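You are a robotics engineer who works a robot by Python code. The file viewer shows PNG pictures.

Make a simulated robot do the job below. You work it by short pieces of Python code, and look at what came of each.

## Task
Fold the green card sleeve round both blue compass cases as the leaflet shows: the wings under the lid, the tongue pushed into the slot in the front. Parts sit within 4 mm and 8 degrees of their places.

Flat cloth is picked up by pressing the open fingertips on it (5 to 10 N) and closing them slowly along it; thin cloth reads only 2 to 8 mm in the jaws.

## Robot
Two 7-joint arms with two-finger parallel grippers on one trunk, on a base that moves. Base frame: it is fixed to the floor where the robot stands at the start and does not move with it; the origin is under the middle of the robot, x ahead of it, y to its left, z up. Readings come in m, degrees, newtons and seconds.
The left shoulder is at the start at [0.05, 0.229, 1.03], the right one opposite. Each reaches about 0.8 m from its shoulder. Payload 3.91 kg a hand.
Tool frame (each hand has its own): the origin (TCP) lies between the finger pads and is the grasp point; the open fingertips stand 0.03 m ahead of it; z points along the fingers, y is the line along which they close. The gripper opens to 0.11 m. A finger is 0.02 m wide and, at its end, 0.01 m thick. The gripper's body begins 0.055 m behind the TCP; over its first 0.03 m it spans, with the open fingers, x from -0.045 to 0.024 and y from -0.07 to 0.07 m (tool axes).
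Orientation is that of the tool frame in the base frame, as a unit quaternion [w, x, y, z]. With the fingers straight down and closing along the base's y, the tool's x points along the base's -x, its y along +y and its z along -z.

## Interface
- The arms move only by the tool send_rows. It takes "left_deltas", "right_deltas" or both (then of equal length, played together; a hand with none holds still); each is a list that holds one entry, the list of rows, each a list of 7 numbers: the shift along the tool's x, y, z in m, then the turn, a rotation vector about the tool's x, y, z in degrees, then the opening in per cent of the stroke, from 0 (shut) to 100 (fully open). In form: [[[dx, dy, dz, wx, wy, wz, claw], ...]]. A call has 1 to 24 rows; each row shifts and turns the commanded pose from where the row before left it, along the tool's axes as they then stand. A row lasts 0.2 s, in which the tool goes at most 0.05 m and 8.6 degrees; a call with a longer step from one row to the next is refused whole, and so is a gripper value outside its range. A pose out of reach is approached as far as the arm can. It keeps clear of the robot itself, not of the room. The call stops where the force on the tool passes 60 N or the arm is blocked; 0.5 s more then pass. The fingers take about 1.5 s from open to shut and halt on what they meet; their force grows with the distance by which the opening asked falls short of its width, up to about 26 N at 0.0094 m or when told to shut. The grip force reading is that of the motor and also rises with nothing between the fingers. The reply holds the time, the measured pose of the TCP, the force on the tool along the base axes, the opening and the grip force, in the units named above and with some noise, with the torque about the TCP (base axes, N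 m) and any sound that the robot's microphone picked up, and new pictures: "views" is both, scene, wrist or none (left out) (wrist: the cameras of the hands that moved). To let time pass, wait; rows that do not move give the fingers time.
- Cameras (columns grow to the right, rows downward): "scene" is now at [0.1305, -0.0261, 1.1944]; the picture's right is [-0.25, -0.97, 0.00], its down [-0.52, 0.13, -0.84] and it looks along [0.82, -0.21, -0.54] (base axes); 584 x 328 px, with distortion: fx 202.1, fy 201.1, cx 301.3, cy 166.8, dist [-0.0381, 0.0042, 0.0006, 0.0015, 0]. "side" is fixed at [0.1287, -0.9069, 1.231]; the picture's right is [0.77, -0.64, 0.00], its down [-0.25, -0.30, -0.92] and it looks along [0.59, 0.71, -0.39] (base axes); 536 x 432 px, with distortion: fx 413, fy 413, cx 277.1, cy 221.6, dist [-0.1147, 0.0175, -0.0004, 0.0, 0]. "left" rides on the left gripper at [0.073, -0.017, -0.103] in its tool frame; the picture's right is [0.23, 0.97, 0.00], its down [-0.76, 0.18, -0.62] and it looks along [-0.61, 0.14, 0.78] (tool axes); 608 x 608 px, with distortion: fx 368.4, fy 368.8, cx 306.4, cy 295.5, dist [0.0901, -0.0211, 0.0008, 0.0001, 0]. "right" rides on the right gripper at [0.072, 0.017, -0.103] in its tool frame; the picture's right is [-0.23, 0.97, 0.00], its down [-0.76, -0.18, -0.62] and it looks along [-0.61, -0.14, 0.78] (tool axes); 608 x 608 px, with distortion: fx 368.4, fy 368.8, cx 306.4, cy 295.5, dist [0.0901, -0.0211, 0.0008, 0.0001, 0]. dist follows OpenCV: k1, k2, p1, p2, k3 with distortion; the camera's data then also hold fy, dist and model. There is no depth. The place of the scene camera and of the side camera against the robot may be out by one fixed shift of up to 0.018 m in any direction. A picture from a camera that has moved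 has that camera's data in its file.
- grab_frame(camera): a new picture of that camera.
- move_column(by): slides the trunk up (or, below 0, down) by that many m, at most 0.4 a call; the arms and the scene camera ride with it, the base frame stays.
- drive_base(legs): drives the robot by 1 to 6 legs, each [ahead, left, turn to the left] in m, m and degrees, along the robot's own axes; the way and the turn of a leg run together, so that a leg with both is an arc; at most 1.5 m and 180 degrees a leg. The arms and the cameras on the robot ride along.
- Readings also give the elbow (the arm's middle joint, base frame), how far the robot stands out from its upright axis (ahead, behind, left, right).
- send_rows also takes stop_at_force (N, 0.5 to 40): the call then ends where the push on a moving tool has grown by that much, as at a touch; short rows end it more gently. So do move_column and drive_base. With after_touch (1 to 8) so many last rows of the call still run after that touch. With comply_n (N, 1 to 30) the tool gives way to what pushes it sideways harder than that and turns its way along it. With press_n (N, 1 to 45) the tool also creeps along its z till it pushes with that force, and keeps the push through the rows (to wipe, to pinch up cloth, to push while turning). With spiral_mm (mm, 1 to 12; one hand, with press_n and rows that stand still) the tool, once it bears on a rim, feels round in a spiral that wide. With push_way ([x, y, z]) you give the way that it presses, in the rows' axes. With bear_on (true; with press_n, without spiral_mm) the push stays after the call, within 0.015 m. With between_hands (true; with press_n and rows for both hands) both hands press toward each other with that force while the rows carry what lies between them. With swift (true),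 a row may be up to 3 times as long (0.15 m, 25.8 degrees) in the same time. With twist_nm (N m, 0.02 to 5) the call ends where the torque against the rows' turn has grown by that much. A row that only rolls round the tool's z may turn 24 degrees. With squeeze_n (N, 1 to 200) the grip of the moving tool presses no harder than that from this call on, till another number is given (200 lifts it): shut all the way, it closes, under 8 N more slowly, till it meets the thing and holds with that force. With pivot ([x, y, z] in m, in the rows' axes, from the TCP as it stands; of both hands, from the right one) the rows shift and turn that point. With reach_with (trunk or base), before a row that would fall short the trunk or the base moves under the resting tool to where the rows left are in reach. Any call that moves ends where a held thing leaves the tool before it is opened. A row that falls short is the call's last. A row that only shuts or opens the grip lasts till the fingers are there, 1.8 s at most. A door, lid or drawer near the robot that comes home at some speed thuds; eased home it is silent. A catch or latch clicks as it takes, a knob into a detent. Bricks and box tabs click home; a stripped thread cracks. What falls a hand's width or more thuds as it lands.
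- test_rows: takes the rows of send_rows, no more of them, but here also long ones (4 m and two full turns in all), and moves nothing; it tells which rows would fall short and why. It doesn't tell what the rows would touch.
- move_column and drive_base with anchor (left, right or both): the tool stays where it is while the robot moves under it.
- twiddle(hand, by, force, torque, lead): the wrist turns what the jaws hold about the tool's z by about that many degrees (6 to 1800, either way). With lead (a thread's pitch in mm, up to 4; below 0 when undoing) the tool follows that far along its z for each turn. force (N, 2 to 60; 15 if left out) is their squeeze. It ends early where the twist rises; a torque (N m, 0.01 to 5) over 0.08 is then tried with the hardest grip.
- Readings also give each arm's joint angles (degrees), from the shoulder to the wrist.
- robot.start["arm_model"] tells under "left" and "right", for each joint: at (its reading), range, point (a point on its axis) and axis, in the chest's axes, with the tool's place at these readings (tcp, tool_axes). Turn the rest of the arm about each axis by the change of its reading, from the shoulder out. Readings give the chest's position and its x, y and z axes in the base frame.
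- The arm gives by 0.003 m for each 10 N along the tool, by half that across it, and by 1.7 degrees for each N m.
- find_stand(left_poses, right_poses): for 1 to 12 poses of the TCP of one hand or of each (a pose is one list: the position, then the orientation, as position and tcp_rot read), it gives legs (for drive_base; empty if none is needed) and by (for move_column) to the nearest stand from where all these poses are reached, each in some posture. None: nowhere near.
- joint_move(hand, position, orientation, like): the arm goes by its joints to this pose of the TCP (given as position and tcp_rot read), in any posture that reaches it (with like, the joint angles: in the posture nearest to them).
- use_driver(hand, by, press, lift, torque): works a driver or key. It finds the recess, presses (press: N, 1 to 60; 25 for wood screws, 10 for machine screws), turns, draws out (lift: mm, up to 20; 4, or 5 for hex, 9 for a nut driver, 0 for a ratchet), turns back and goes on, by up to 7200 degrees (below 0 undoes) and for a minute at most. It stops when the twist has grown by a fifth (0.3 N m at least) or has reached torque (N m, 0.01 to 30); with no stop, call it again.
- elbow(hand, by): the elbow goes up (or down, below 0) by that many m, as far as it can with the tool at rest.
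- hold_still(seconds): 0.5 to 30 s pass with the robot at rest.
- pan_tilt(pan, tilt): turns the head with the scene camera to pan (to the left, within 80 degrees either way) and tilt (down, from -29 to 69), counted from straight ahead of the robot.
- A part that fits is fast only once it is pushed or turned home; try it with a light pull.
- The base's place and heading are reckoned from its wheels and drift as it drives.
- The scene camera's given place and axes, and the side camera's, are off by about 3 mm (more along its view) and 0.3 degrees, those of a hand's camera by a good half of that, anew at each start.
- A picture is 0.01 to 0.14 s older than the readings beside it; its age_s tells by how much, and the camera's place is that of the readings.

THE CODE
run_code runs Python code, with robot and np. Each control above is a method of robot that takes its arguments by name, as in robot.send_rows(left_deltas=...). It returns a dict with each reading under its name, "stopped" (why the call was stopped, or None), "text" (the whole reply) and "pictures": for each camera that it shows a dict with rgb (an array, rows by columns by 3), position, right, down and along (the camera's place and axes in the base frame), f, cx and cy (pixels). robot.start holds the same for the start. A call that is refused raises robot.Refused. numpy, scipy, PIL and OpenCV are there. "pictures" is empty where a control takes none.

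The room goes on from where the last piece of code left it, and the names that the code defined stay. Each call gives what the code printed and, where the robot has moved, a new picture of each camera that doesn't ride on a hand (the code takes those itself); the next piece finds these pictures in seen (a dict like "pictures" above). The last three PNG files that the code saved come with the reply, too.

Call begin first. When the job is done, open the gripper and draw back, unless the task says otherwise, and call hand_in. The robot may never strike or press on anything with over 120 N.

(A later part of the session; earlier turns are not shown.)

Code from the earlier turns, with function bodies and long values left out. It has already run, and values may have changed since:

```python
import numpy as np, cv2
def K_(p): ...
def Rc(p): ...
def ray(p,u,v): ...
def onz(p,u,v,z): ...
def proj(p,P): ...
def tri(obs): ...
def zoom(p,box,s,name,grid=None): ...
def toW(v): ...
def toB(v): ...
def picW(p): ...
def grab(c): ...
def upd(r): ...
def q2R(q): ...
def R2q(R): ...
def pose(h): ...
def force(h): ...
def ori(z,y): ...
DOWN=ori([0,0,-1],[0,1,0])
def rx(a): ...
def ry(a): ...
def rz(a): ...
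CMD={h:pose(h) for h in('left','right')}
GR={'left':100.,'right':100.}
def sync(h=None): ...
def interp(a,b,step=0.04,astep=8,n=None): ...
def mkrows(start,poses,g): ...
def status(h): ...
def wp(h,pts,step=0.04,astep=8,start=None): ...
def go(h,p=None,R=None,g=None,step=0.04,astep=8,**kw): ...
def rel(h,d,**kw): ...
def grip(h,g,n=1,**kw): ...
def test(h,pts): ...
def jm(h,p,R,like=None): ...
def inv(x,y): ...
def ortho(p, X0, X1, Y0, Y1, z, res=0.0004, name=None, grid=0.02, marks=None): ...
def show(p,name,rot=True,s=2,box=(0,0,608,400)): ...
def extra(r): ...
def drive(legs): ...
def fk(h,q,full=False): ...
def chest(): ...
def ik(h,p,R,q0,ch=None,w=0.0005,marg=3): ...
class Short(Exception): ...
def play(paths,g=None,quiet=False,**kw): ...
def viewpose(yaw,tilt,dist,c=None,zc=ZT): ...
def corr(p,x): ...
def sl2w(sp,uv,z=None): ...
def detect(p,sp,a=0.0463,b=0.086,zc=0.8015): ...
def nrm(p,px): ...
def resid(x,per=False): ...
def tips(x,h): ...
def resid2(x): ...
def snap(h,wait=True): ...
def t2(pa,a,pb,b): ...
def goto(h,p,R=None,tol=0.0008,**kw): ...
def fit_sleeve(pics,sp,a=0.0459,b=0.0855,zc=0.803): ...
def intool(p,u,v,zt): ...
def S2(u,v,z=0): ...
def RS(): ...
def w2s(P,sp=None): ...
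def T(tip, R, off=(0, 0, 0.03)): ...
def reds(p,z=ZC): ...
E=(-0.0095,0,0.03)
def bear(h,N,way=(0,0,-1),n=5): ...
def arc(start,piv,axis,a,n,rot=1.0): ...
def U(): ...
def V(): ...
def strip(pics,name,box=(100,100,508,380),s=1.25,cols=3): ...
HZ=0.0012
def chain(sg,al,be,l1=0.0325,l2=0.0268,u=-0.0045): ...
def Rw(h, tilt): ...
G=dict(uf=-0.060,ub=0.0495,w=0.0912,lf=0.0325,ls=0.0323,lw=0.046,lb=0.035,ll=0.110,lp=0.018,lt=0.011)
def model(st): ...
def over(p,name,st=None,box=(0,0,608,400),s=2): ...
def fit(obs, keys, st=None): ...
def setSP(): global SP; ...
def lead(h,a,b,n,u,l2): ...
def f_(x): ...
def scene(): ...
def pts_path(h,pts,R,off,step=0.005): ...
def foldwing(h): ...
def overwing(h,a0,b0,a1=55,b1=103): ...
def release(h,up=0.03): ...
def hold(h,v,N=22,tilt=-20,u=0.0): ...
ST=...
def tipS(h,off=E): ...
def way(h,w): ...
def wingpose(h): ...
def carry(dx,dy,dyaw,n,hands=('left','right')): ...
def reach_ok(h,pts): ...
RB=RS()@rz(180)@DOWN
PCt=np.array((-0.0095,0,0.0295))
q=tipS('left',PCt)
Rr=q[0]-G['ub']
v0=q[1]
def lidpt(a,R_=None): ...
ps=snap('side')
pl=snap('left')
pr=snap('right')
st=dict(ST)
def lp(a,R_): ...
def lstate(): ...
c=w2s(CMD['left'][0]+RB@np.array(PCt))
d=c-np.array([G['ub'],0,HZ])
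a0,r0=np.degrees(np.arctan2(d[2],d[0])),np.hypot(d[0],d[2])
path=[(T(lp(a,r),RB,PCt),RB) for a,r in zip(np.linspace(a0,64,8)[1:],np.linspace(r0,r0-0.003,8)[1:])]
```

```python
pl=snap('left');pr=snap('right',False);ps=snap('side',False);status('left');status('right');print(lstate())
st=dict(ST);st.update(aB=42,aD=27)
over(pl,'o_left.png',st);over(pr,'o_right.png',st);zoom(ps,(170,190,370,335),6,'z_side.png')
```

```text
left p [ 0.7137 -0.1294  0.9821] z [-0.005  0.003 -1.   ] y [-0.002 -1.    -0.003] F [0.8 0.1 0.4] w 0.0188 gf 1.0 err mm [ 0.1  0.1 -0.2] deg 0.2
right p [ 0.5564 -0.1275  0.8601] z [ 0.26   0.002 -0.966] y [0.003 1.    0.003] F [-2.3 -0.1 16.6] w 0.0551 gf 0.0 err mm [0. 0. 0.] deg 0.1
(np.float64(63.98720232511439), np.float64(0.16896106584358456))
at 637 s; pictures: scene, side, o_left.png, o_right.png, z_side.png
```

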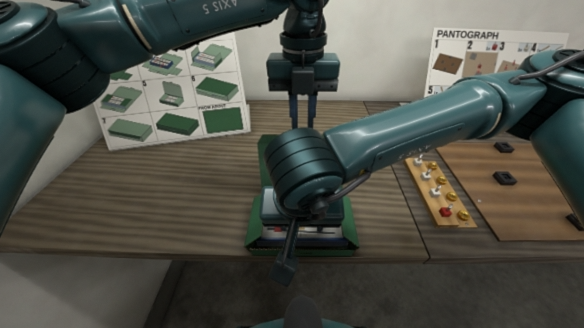

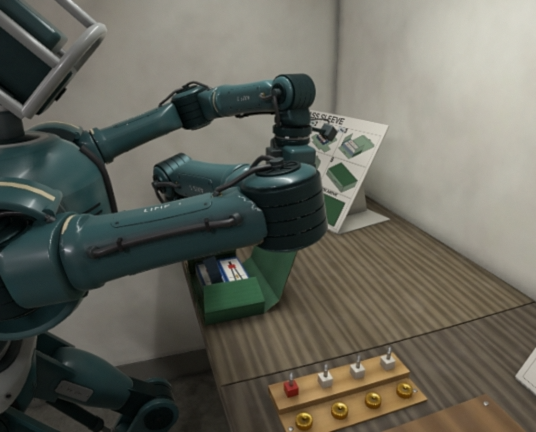

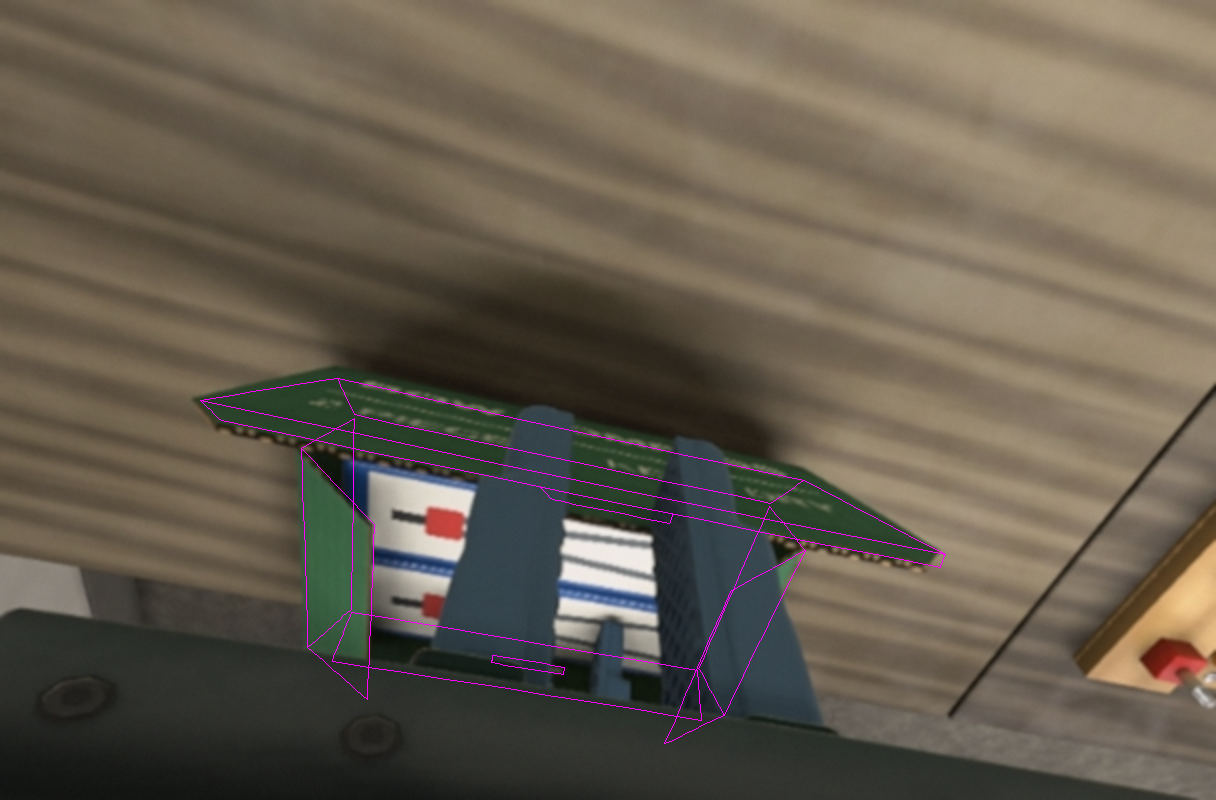

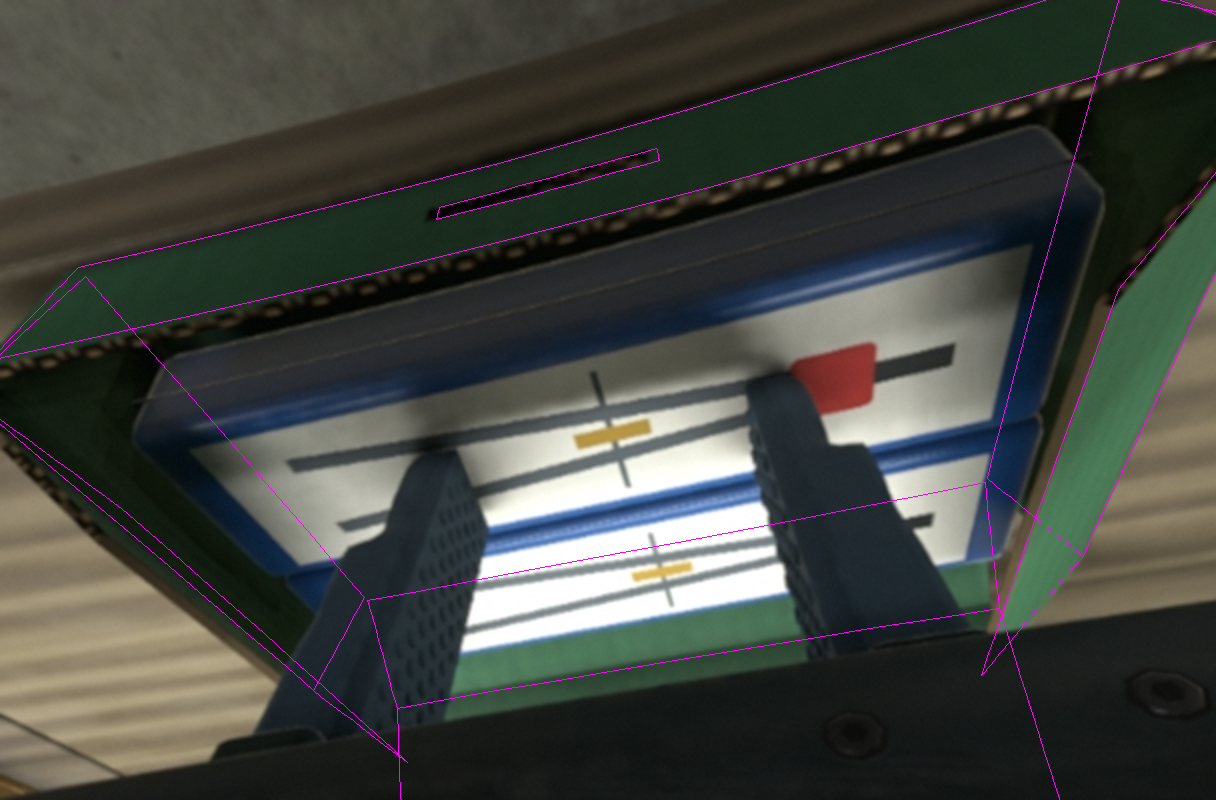

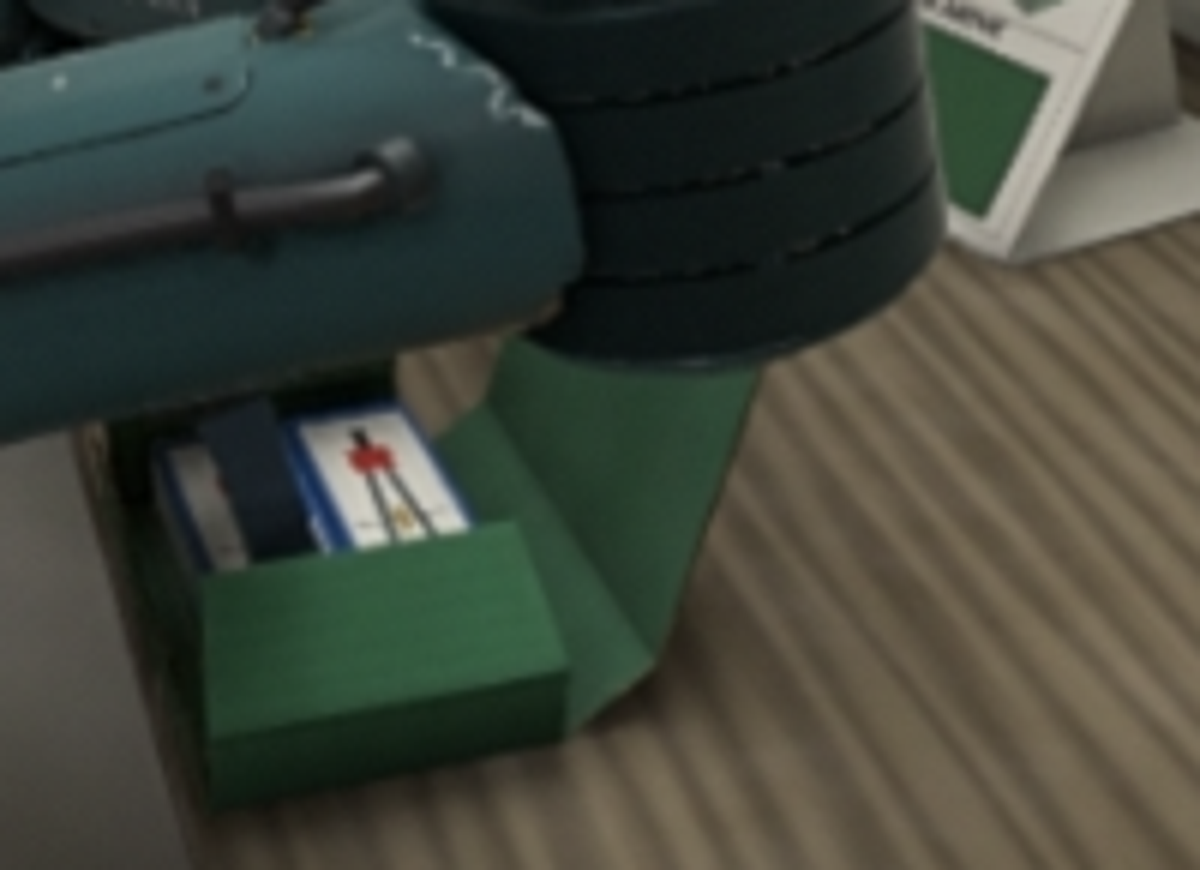

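```python
def RL(t): return RS()@ry(t)@rz(180)@DOWN
sync('left');print(tipS('left',E))
keys=[((0.113,0.143),0),((0.095,0.135),10),((0.083,0.125),20),((0.068,0.09),27),((0.057,0.05),27),((0.055,0.031),27)]
pts=[(T(S2(u,0,z),RL(t),E),RL(t)) for (u,z),t in keys]
print(reach_ok('left',pts+[(T(S2(0.046,0,0.03),RL(27),E),RL(27))]))
play({'left':wp('left',pts[:4],step=0.008,astep=3)});print(tipS('left',E));status('right')
pl=snap('left');st=dict(ST);st.update(aB=68,aD=17);over(pl,'o_left.png',st);ps=snap('side',False);zoom(ps,(170,190,370,335),6,'z_side.png')
```

```text
[ 0.1236 -0.0011  0.1525]
every row is in reach
True
left p [ 0.6716 -0.1263  0.9099] z [-0.458 -0.    -0.889] y [-0.006 -1.     0.003] F [ 0.6  0.3 -0.1] w 0.0192 gf 0.1 err mm [ 1.   1.8 -2.1] deg 0.3
[0.0689 0.0017 0.088 ]
right p [ 0.5564 -0.1275  0.8601] z [ 0.26   0.    -0.966] y [0.003 1.    0.001] F [-2.8 -0.2 19.3] w 0.0551 gf 0.0 err mm [0. 0. 0.] deg 0.0
at 642 s; pictures: scene, side, o_left.png, z_side.png
```

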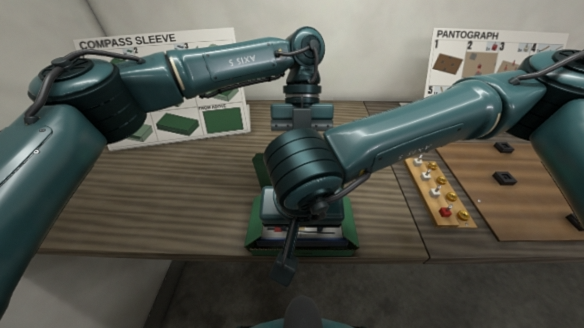

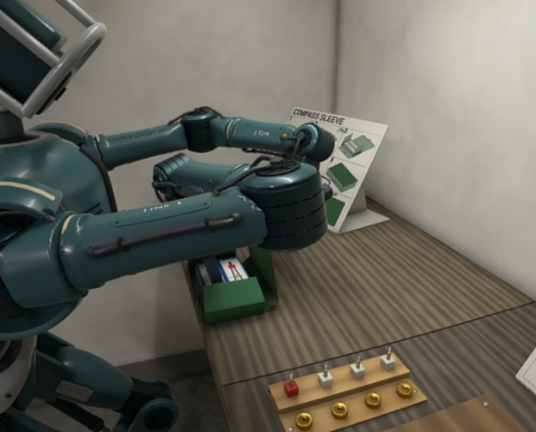

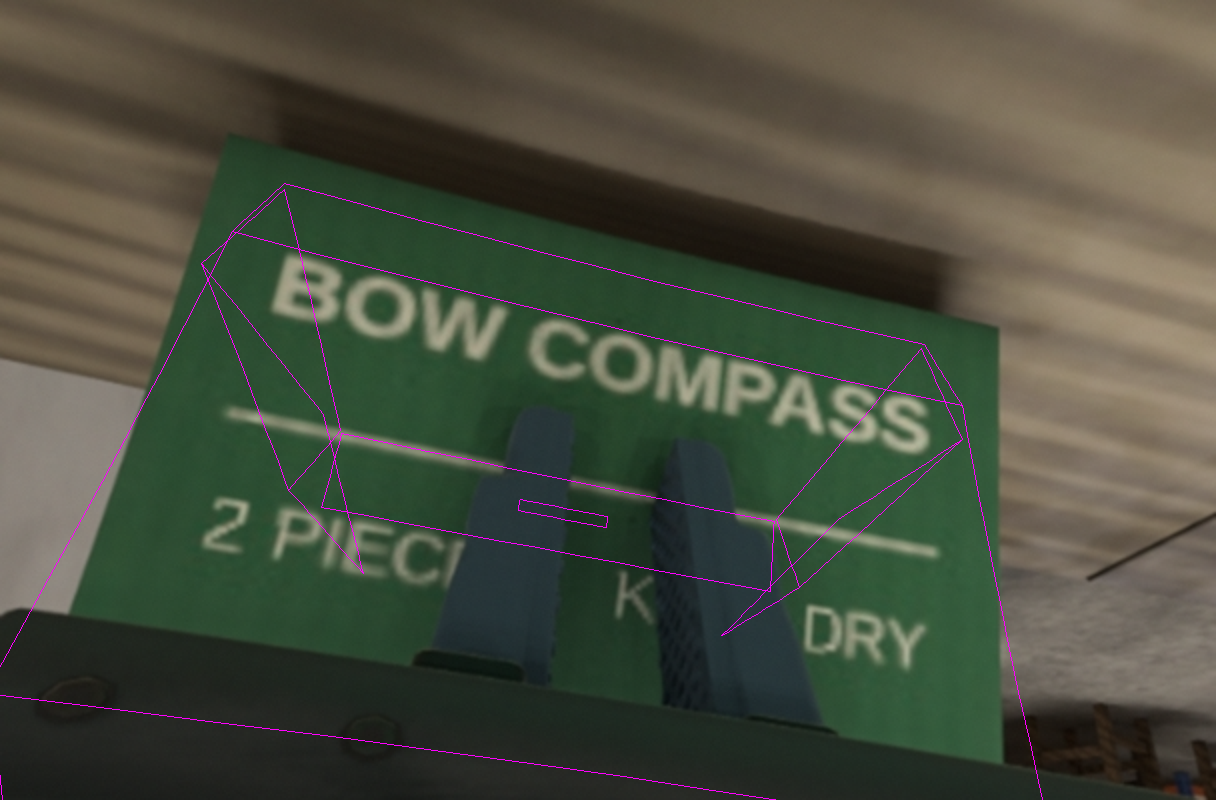

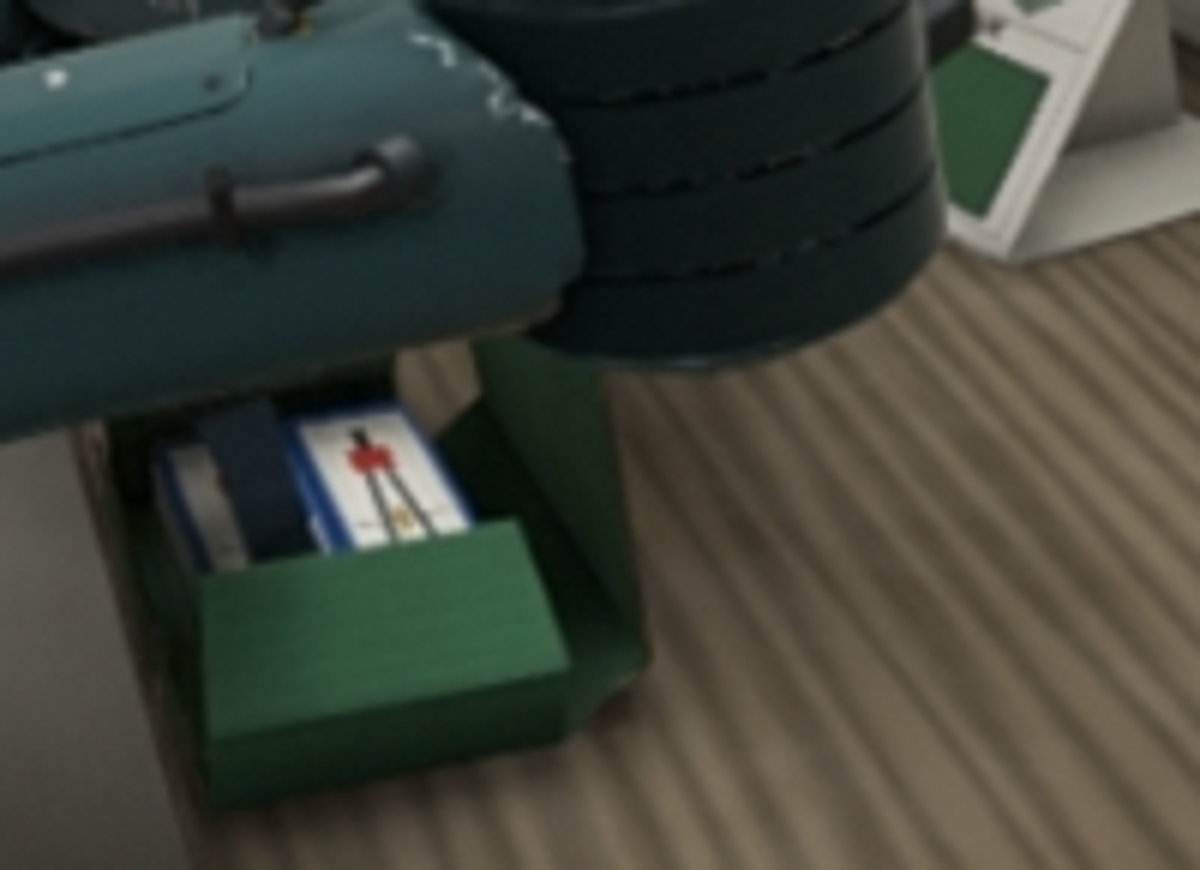

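```python
st=fit([(pl,'B1l',229,133),(pl,'B1r',999,326)],['aB','y','yaw'],dict(ST,aB=45,aD=45))
a=np.radians(st['aB']);h=np.array([G['ub']+G['lb']*np.cos(a),HZ+G['lb']*np.sin(a)]);t=tipS('left',E)
st['aD']=np.degrees(np.arctan2(t[2]-h[1],t[0]-0.001-h[0]))-st['aB'];print(h,st['aD'])
over(pl,'o_left.png',st)
pr=snap('right',False);over(pr,'o_right.png',st)
```

```text
{'aB': 36.3, 'y': -0.128, 'yaw': 0.2} res [-0.3 -0.   0.4  0.1]
[0.0781 0.0222] 62.94670055801116
at 642 s; pictures: o_left.png, o_right.png
```

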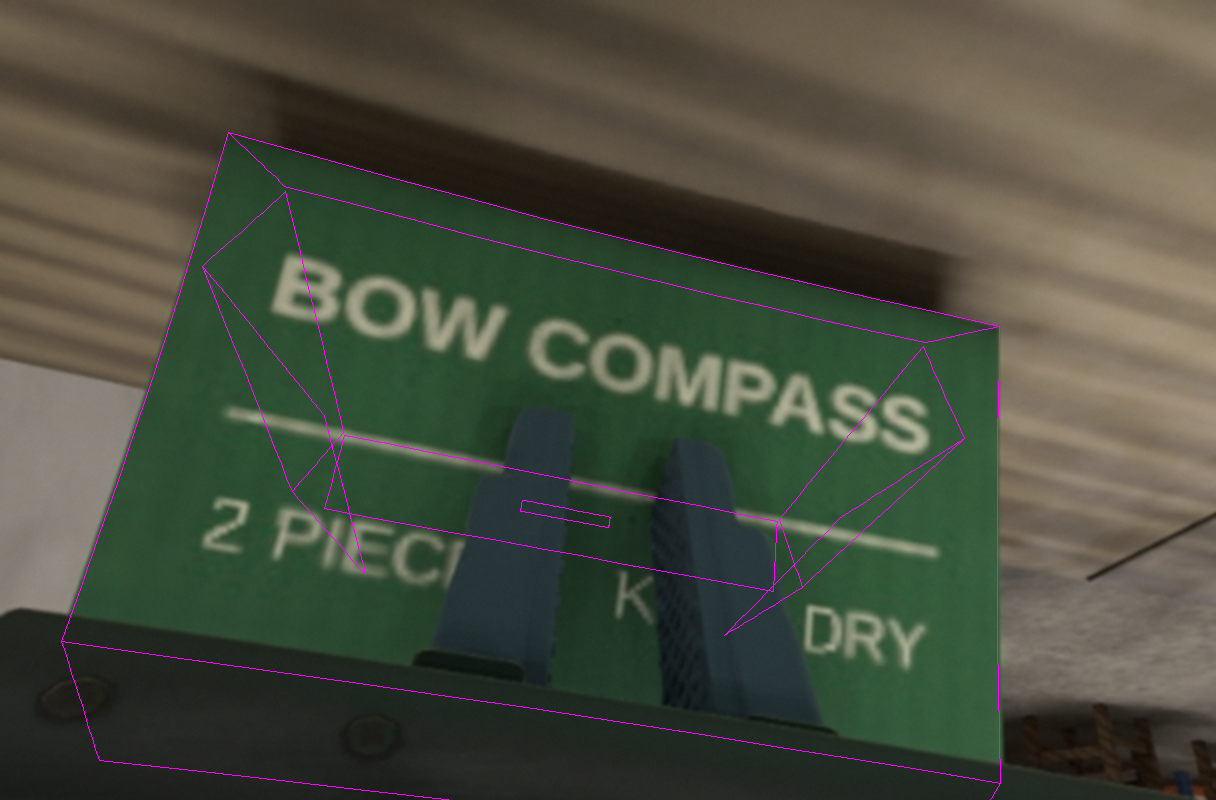

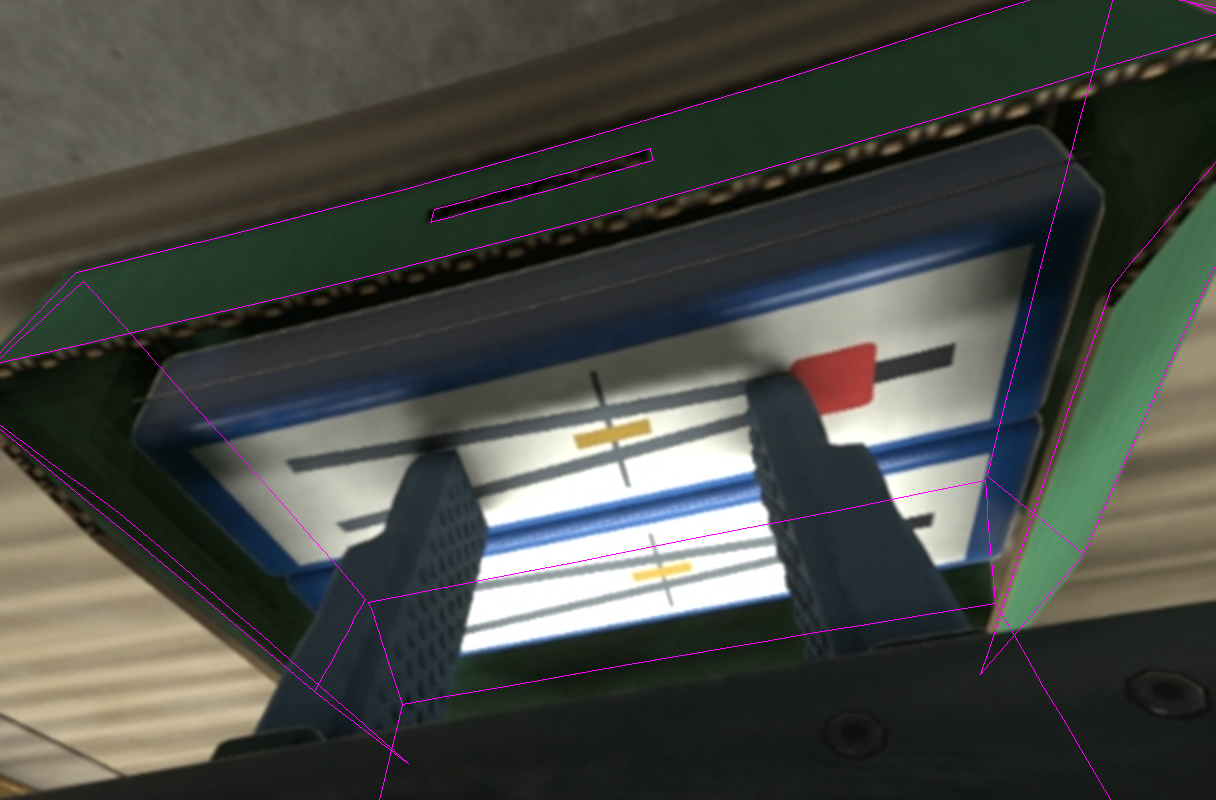

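```python
ST.update(y=-0.1279,yaw=0.0);setSP()
def pin(aB,aD,d,off=0.001):
    a,b=np.radians(aB),np.radians(aB+aD)
    return (G['ub']+G['lb']*np.cos(a)+d*np.cos(b)+off*np.sin(b), HZ+G['lb']*np.sin(a)+d*np.sin(b)-off*np.cos(b))
R=RL(27)
pp=[pin(a,b,0.0685) for a,b in zip(np.linspace(36.3,62,6),np.linspace(62,53,6))];print(np.round(pp,4))
play({'left':pts_path('left',[(u,0,z) for u,z in pp[1:]],R,E,step=0.005)});print(tipS('left',E));status('right')
pl=snap('left');over(pl,'o_left.png',dict(ST,aB=62,aD=53))
print(reach_ok('left',[(T(S2(u,0,z),RL(t),E),RL(t)) for u,z,t in [(0.07,0.093,27),(0.15,0.09,22),(0.15,0.02,22),(0.1,0.018,27)]]))
```

```text
[[0.0692 0.0901]
 [0.0633 0.092 ]
 [0.0572 0.0934]
 [0.0509 0.0944]
 [0.0446 0.095 ]
 [0.0381 0.095 ]]
left p [ 0.6407 -0.1277  0.9153] z [-0.456 -0.    -0.89 ] y [-0.006 -1.     0.003] F [ 0.7 -0.6  0.1] w 0.0188 gf 0.0 err mm [-0.   0.2 -1.8] deg 0.4
[0.0381 0.0002 0.0933]
right p [ 0.5564 -0.1275  0.8601] z [ 0.26   0.002 -0.966] y [0.003 1.    0.003] F [-3.   0.3 19.4] w 0.0551 gf 0.1 err mm [0. 0. 0.] deg 0.1
every row is in reach
True
at 645 s; pictures: scene, side, o_left.png
```

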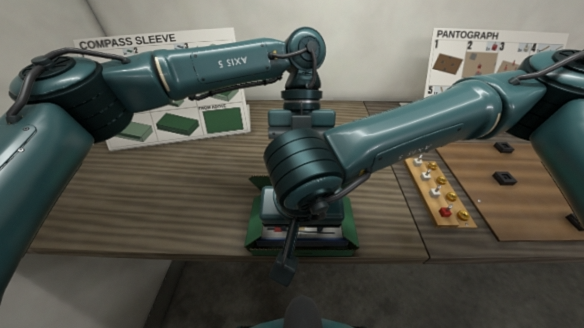

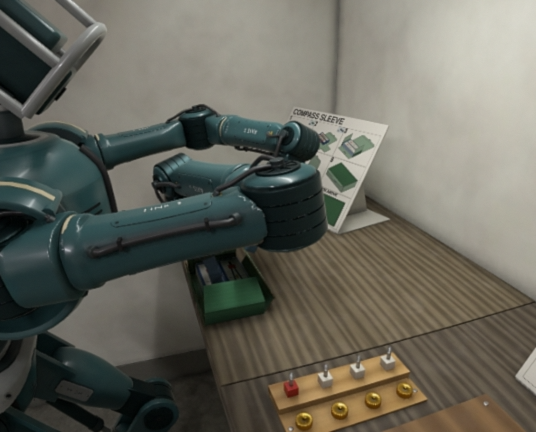

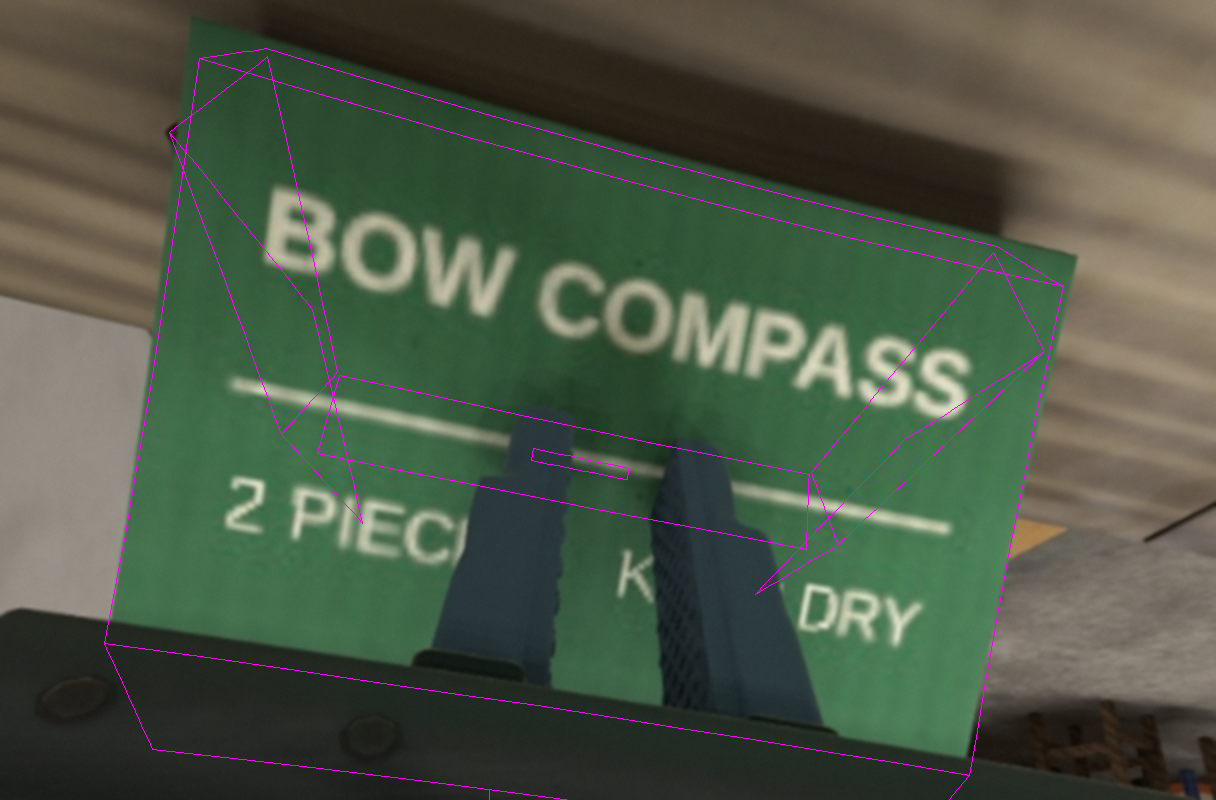

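```python
st=fit([(pl,'B1l',191,17),(pl,'B1r',1077,256)],['aB','y','yaw'],dict(ST,aB=45,aD=45))
a=np.radians(st['aB']);h=np.array([G['ub']+G['lb']*np.cos(a),HZ+G['lb']*np.sin(a)]);t=tipS('left',E)
print(h,np.degrees(np.arctan2(t[2]-h[1],t[0]-0.001-h[0]))-st['aB'],np.hypot(t[2]-h[1],t[0]-h[0]))
play({'left':wp('left',[(T(S2(u,0,z),RL(t),E),RL(t)) for u,z,t in [(0.07,0.095,27),(0.10,0.085,27),(0.15,0.075,24)]],step=0.01)})
pl=snap('left');ps=snap('side',False);show(pl,'a_left.png');zoom(ps,(170,190,370,335),6,'z_side.png')
```

```text
{'aB': 52.3, 'y': -0.1273, 'yaw': 0.1} res [ 0.1  0.  -0.1 -0.1]
[0.0712 0.0293] 65.71116968880514 0.07213003089011796
left p [ 0.7511 -0.1278  0.8971] z [-0.415 -0.001 -0.91 ] y [-0.    -1.     0.002] F [-0.8  0.4  1. ] w 0.0189 gf 0.0 err mm [-0.2  0.1 -1. ] deg 0.5
at 648 s; pictures: scene, side, a_left.png, z_side.png
```

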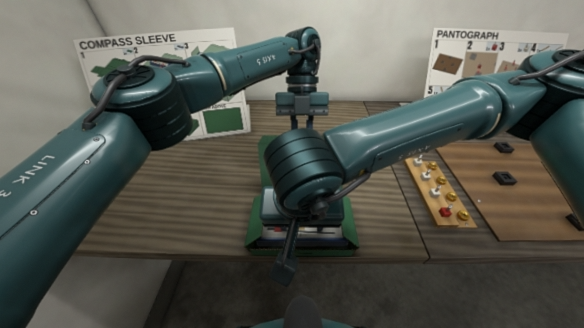

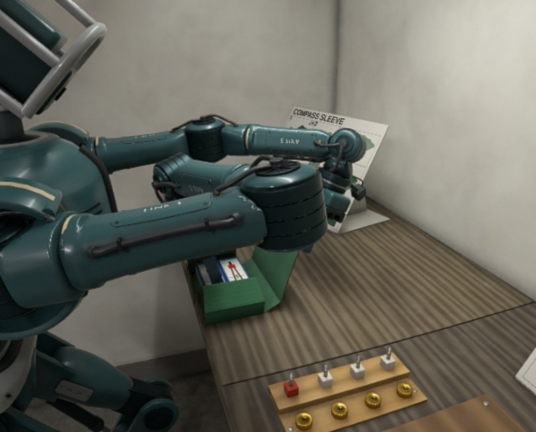

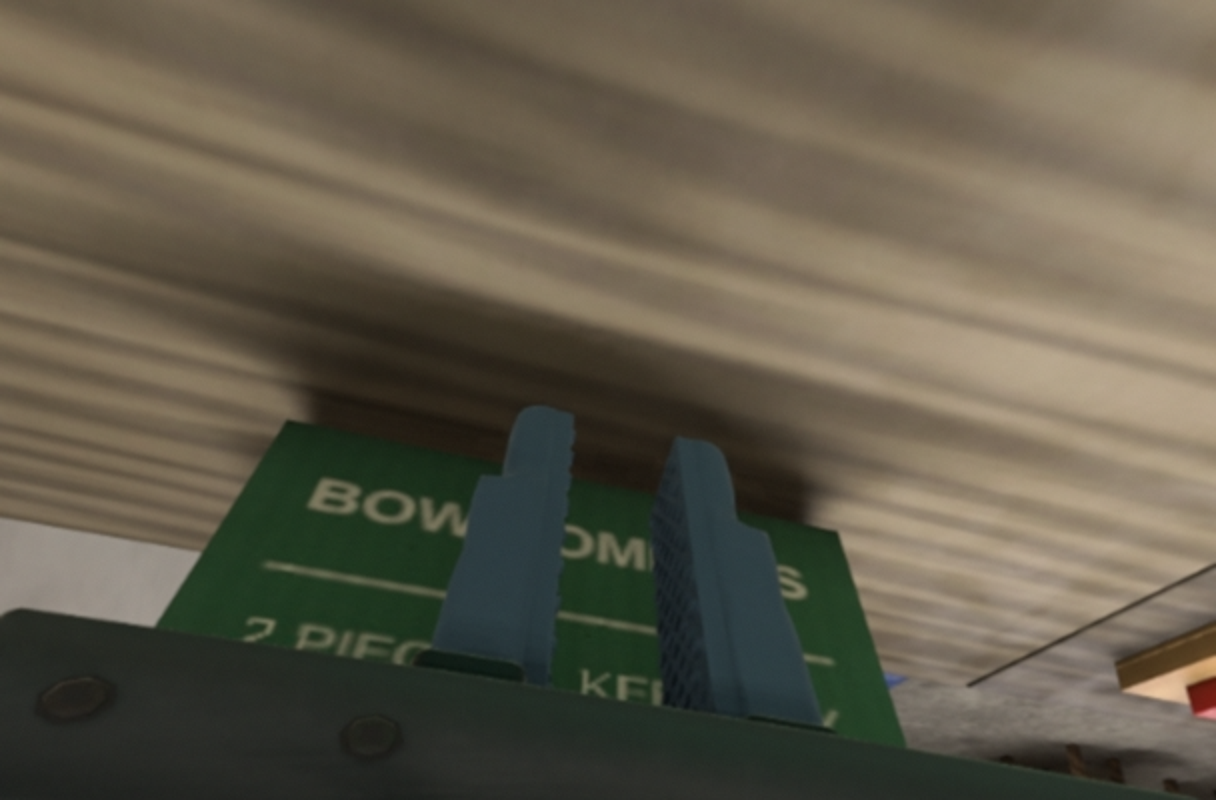

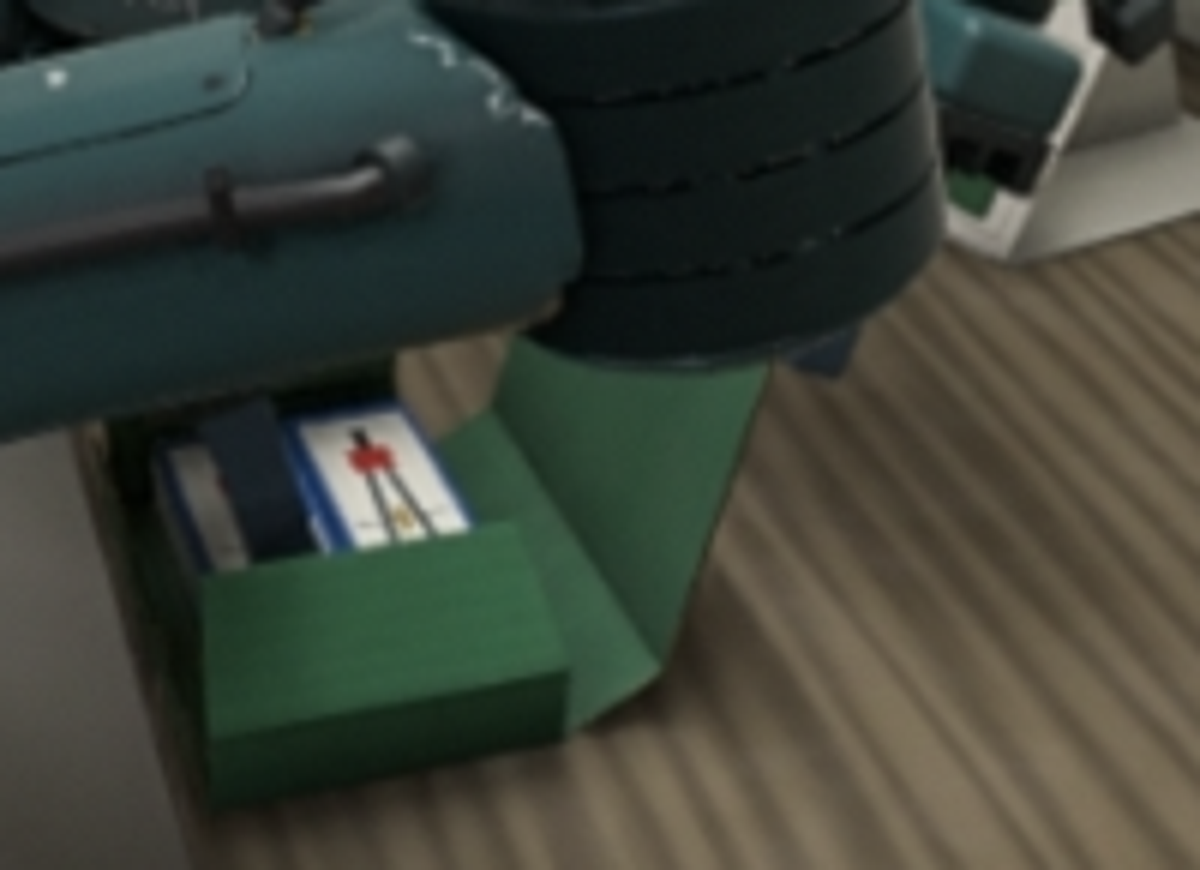

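```python
st=fit([(pl,'B1l',287,420),(pl,'B1r',837,532)],['aB','y','yaw'],dict(ST,aB=25,aD=45))
st['aD']=42;over(pl,'o_left0.png',st)
play({'left':wp('left',[(T(S2(u,0,z),RL(t),E),RL(t)) for u,z,t in [(0.15,0.018,24),(0.11,0.017,27)]],step=0.01)});print(tipS('left',E))
pl=snap('left');over(pl,'o_left.png',st);ps=snap('side',False);zoom(ps,(170,190,370,335),6,'z_side.png')
```

```text
{'aB': 25.9, 'y': -0.1266, 'yaw': -0.3} res [-0.1 -0.   0.1  0. ]
left p [ 0.7121 -0.1265  0.8365] z [-0.454 -0.003 -0.891] y [ 0.001 -1.     0.003] F [-0.6 -0.5 -0.5] w 0.0189 gf 0.1 err mm [-0.5  1.4 -2.5] deg 0.2
[0.1095 0.0013 0.0145]
at 651 s; pictures: scene, side, o_left0.png, o_left.png, z_side.png
```

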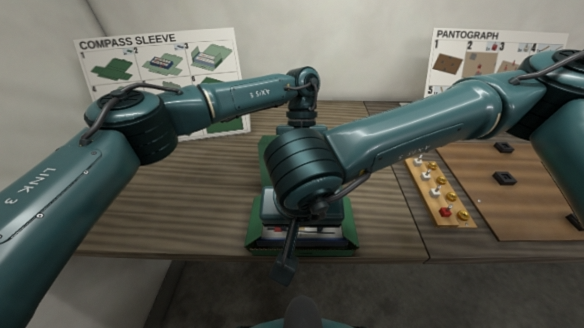

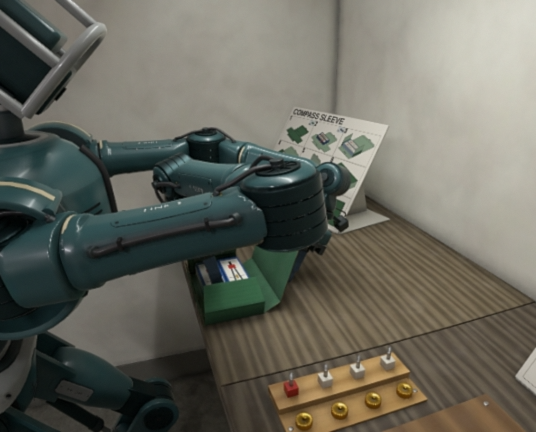

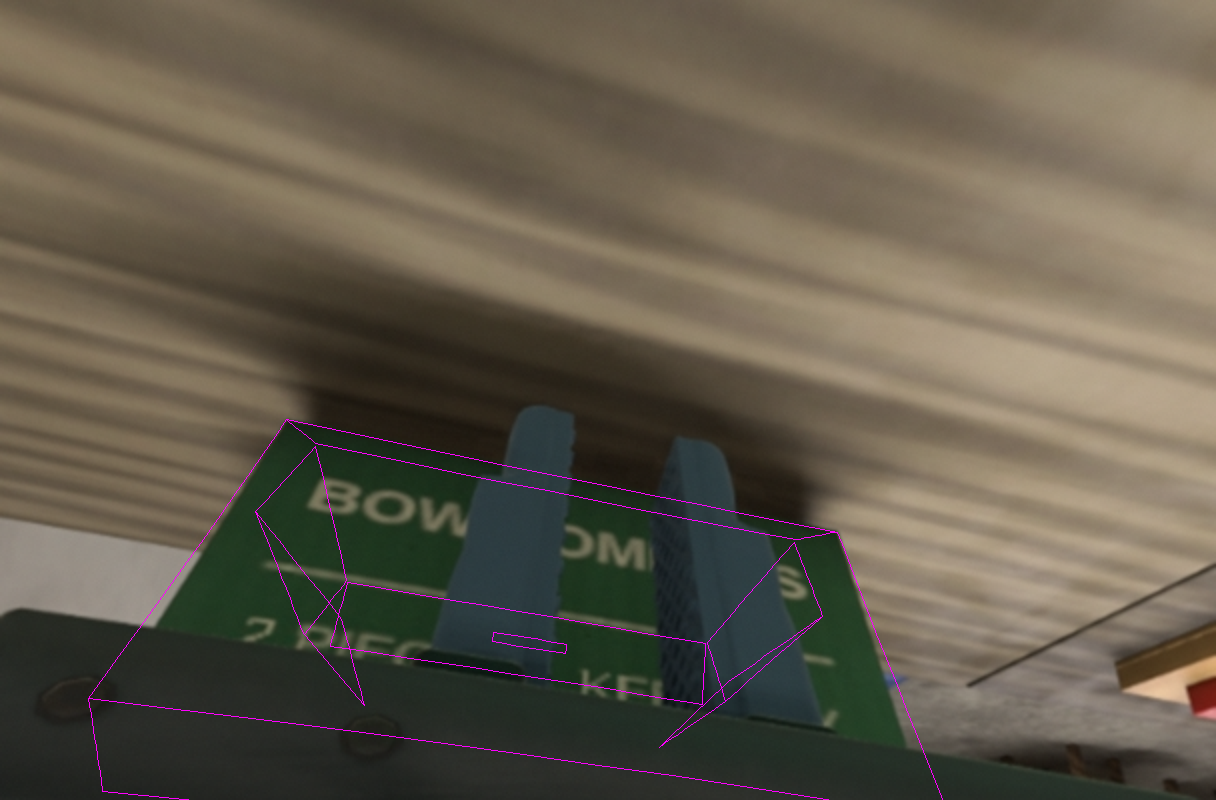

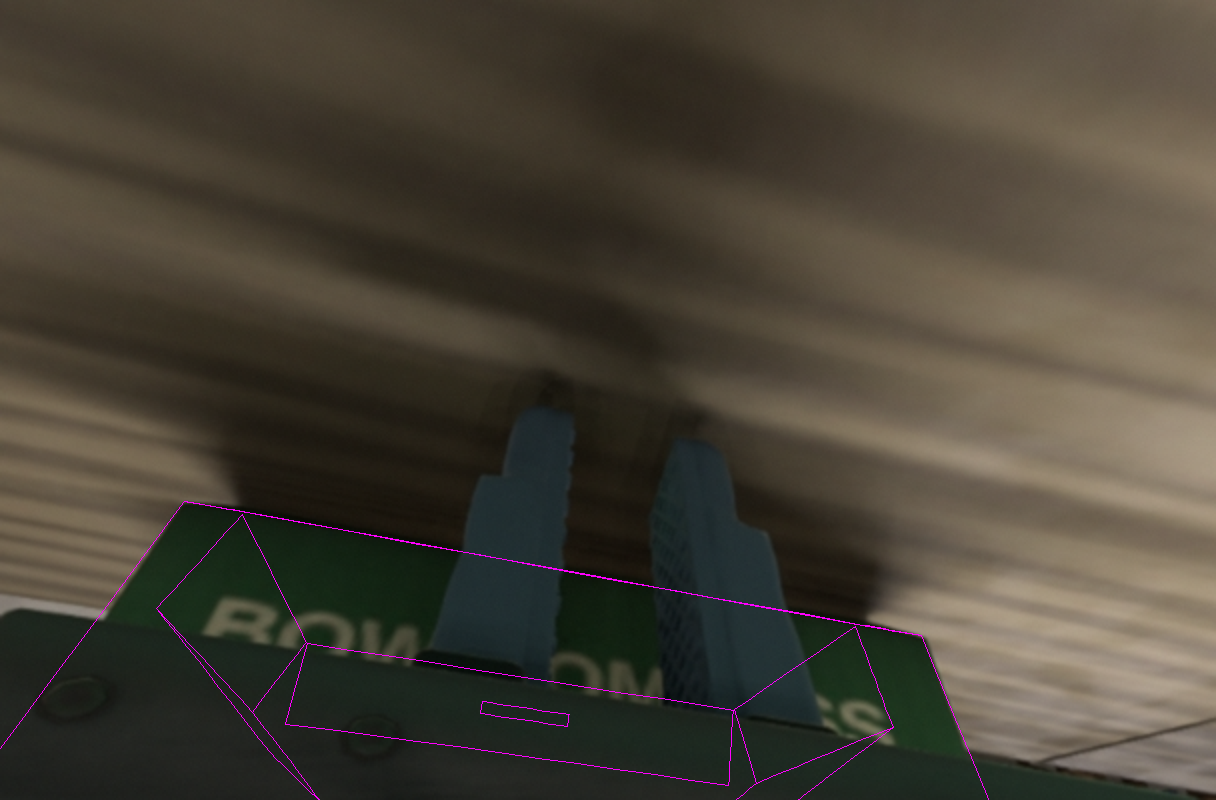

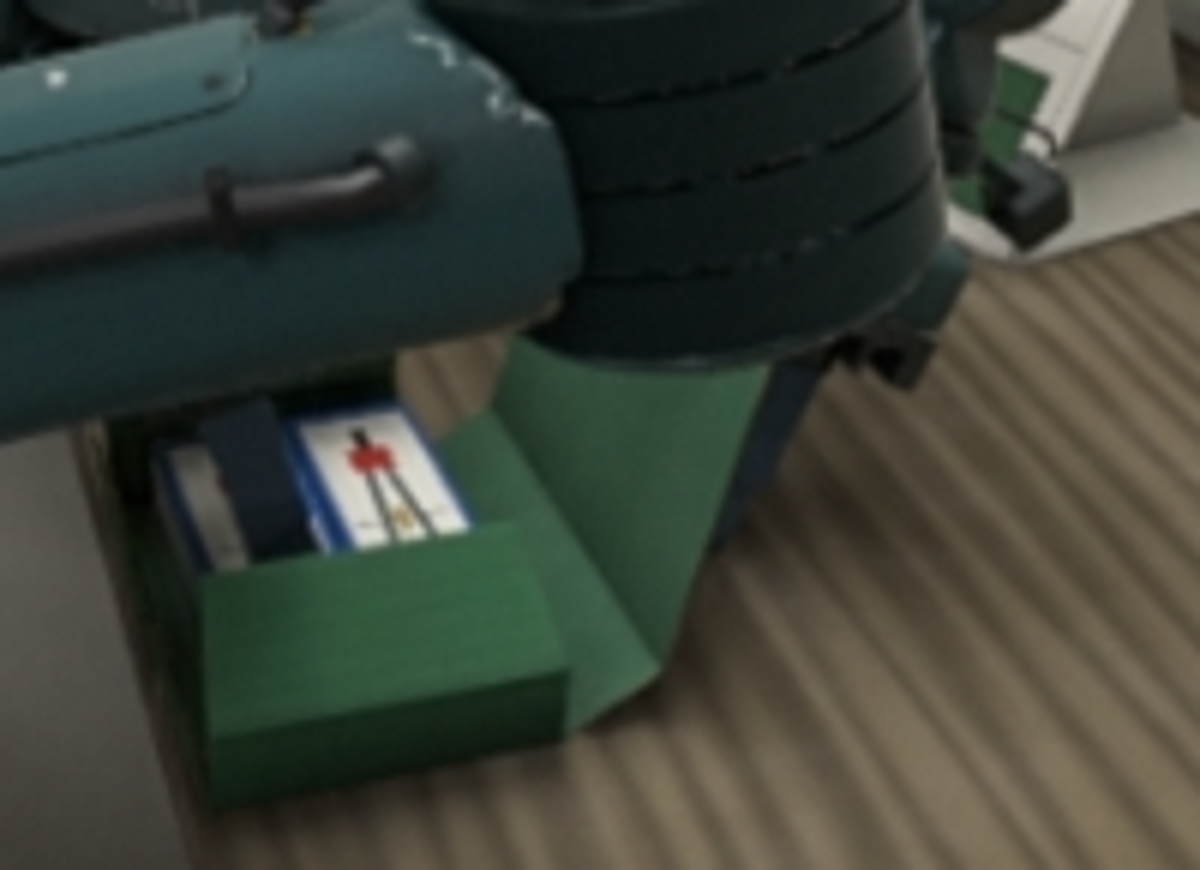

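```python
ST.update(y=-0.1273,yaw=0.0);setSP()
sync('right');bear('right',28,n=5)
def bw(a,r=0.031,off=0.001):
    a=np.radians(a);return (G['ub']+r*np.cos(a)+off*np.sin(a),0,HZ+r*np.sin(a)-off*np.cos(a))
R=RL(27)
goto('left',T(S2(0.092,0,0.0145),R,E),R,step=0.006)
play({'left':pts_path('left',[bw(a) for a in np.arange(26,76,7)],R,E,step=0.004)});print(tipS('left',E),bw(75));status('right')
pl=snap('left');pr=snap('right',False);st=dict(ST,aB=75,aD=40);over(pl,'o_left.png',st);over(pr,'o_right.png',st);ps=snap('side',False);zoom(ps,(170,190,370,335),6,'z_side.png')
```

```text
right p [ 0.5564 -0.1275  0.8601] z [ 0.262  0.    -0.965] y [0.005 1.    0.002] F [-2.1 -0.5 26. ] w 0.0551 gf 0.0 err mm [0. 0. 0.] deg 0.1
left p [ 0.6956 -0.1279  0.8366] z [-0.453  0.005 -0.891] y [-0.001 -1.    -0.005] F [-0.7  0.3 -0.9] w 0.0189 gf 0.1 err mm [ 1.1 -0.6  0.1] deg 0.3
left p [ 0.6623 -0.1267  0.8547] z [-0.449  0.003 -0.893] y [ 0.001 -1.    -0.004] F [ 3.3  0.2 -0.6] w 0.0189 gf 0.0 err mm [1.2 0.6 1.8] deg 0.4
[0.0598 0.0007 0.0326] (np.float64(0.058489316224467215), 0, np.float64(0.030884881569858597))
right p [ 0.5564 -0.1275  0.8601] z [ 0.262  0.    -0.965] y [0.005 1.    0.002] F [-3.7 -0.5 27.5] w 0.0551 gf 0.1 err mm [0. 0. 0.] deg 0.0
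at 658 s; pictures: scene, side, o_left.png, o_right.png, z_side.png
```

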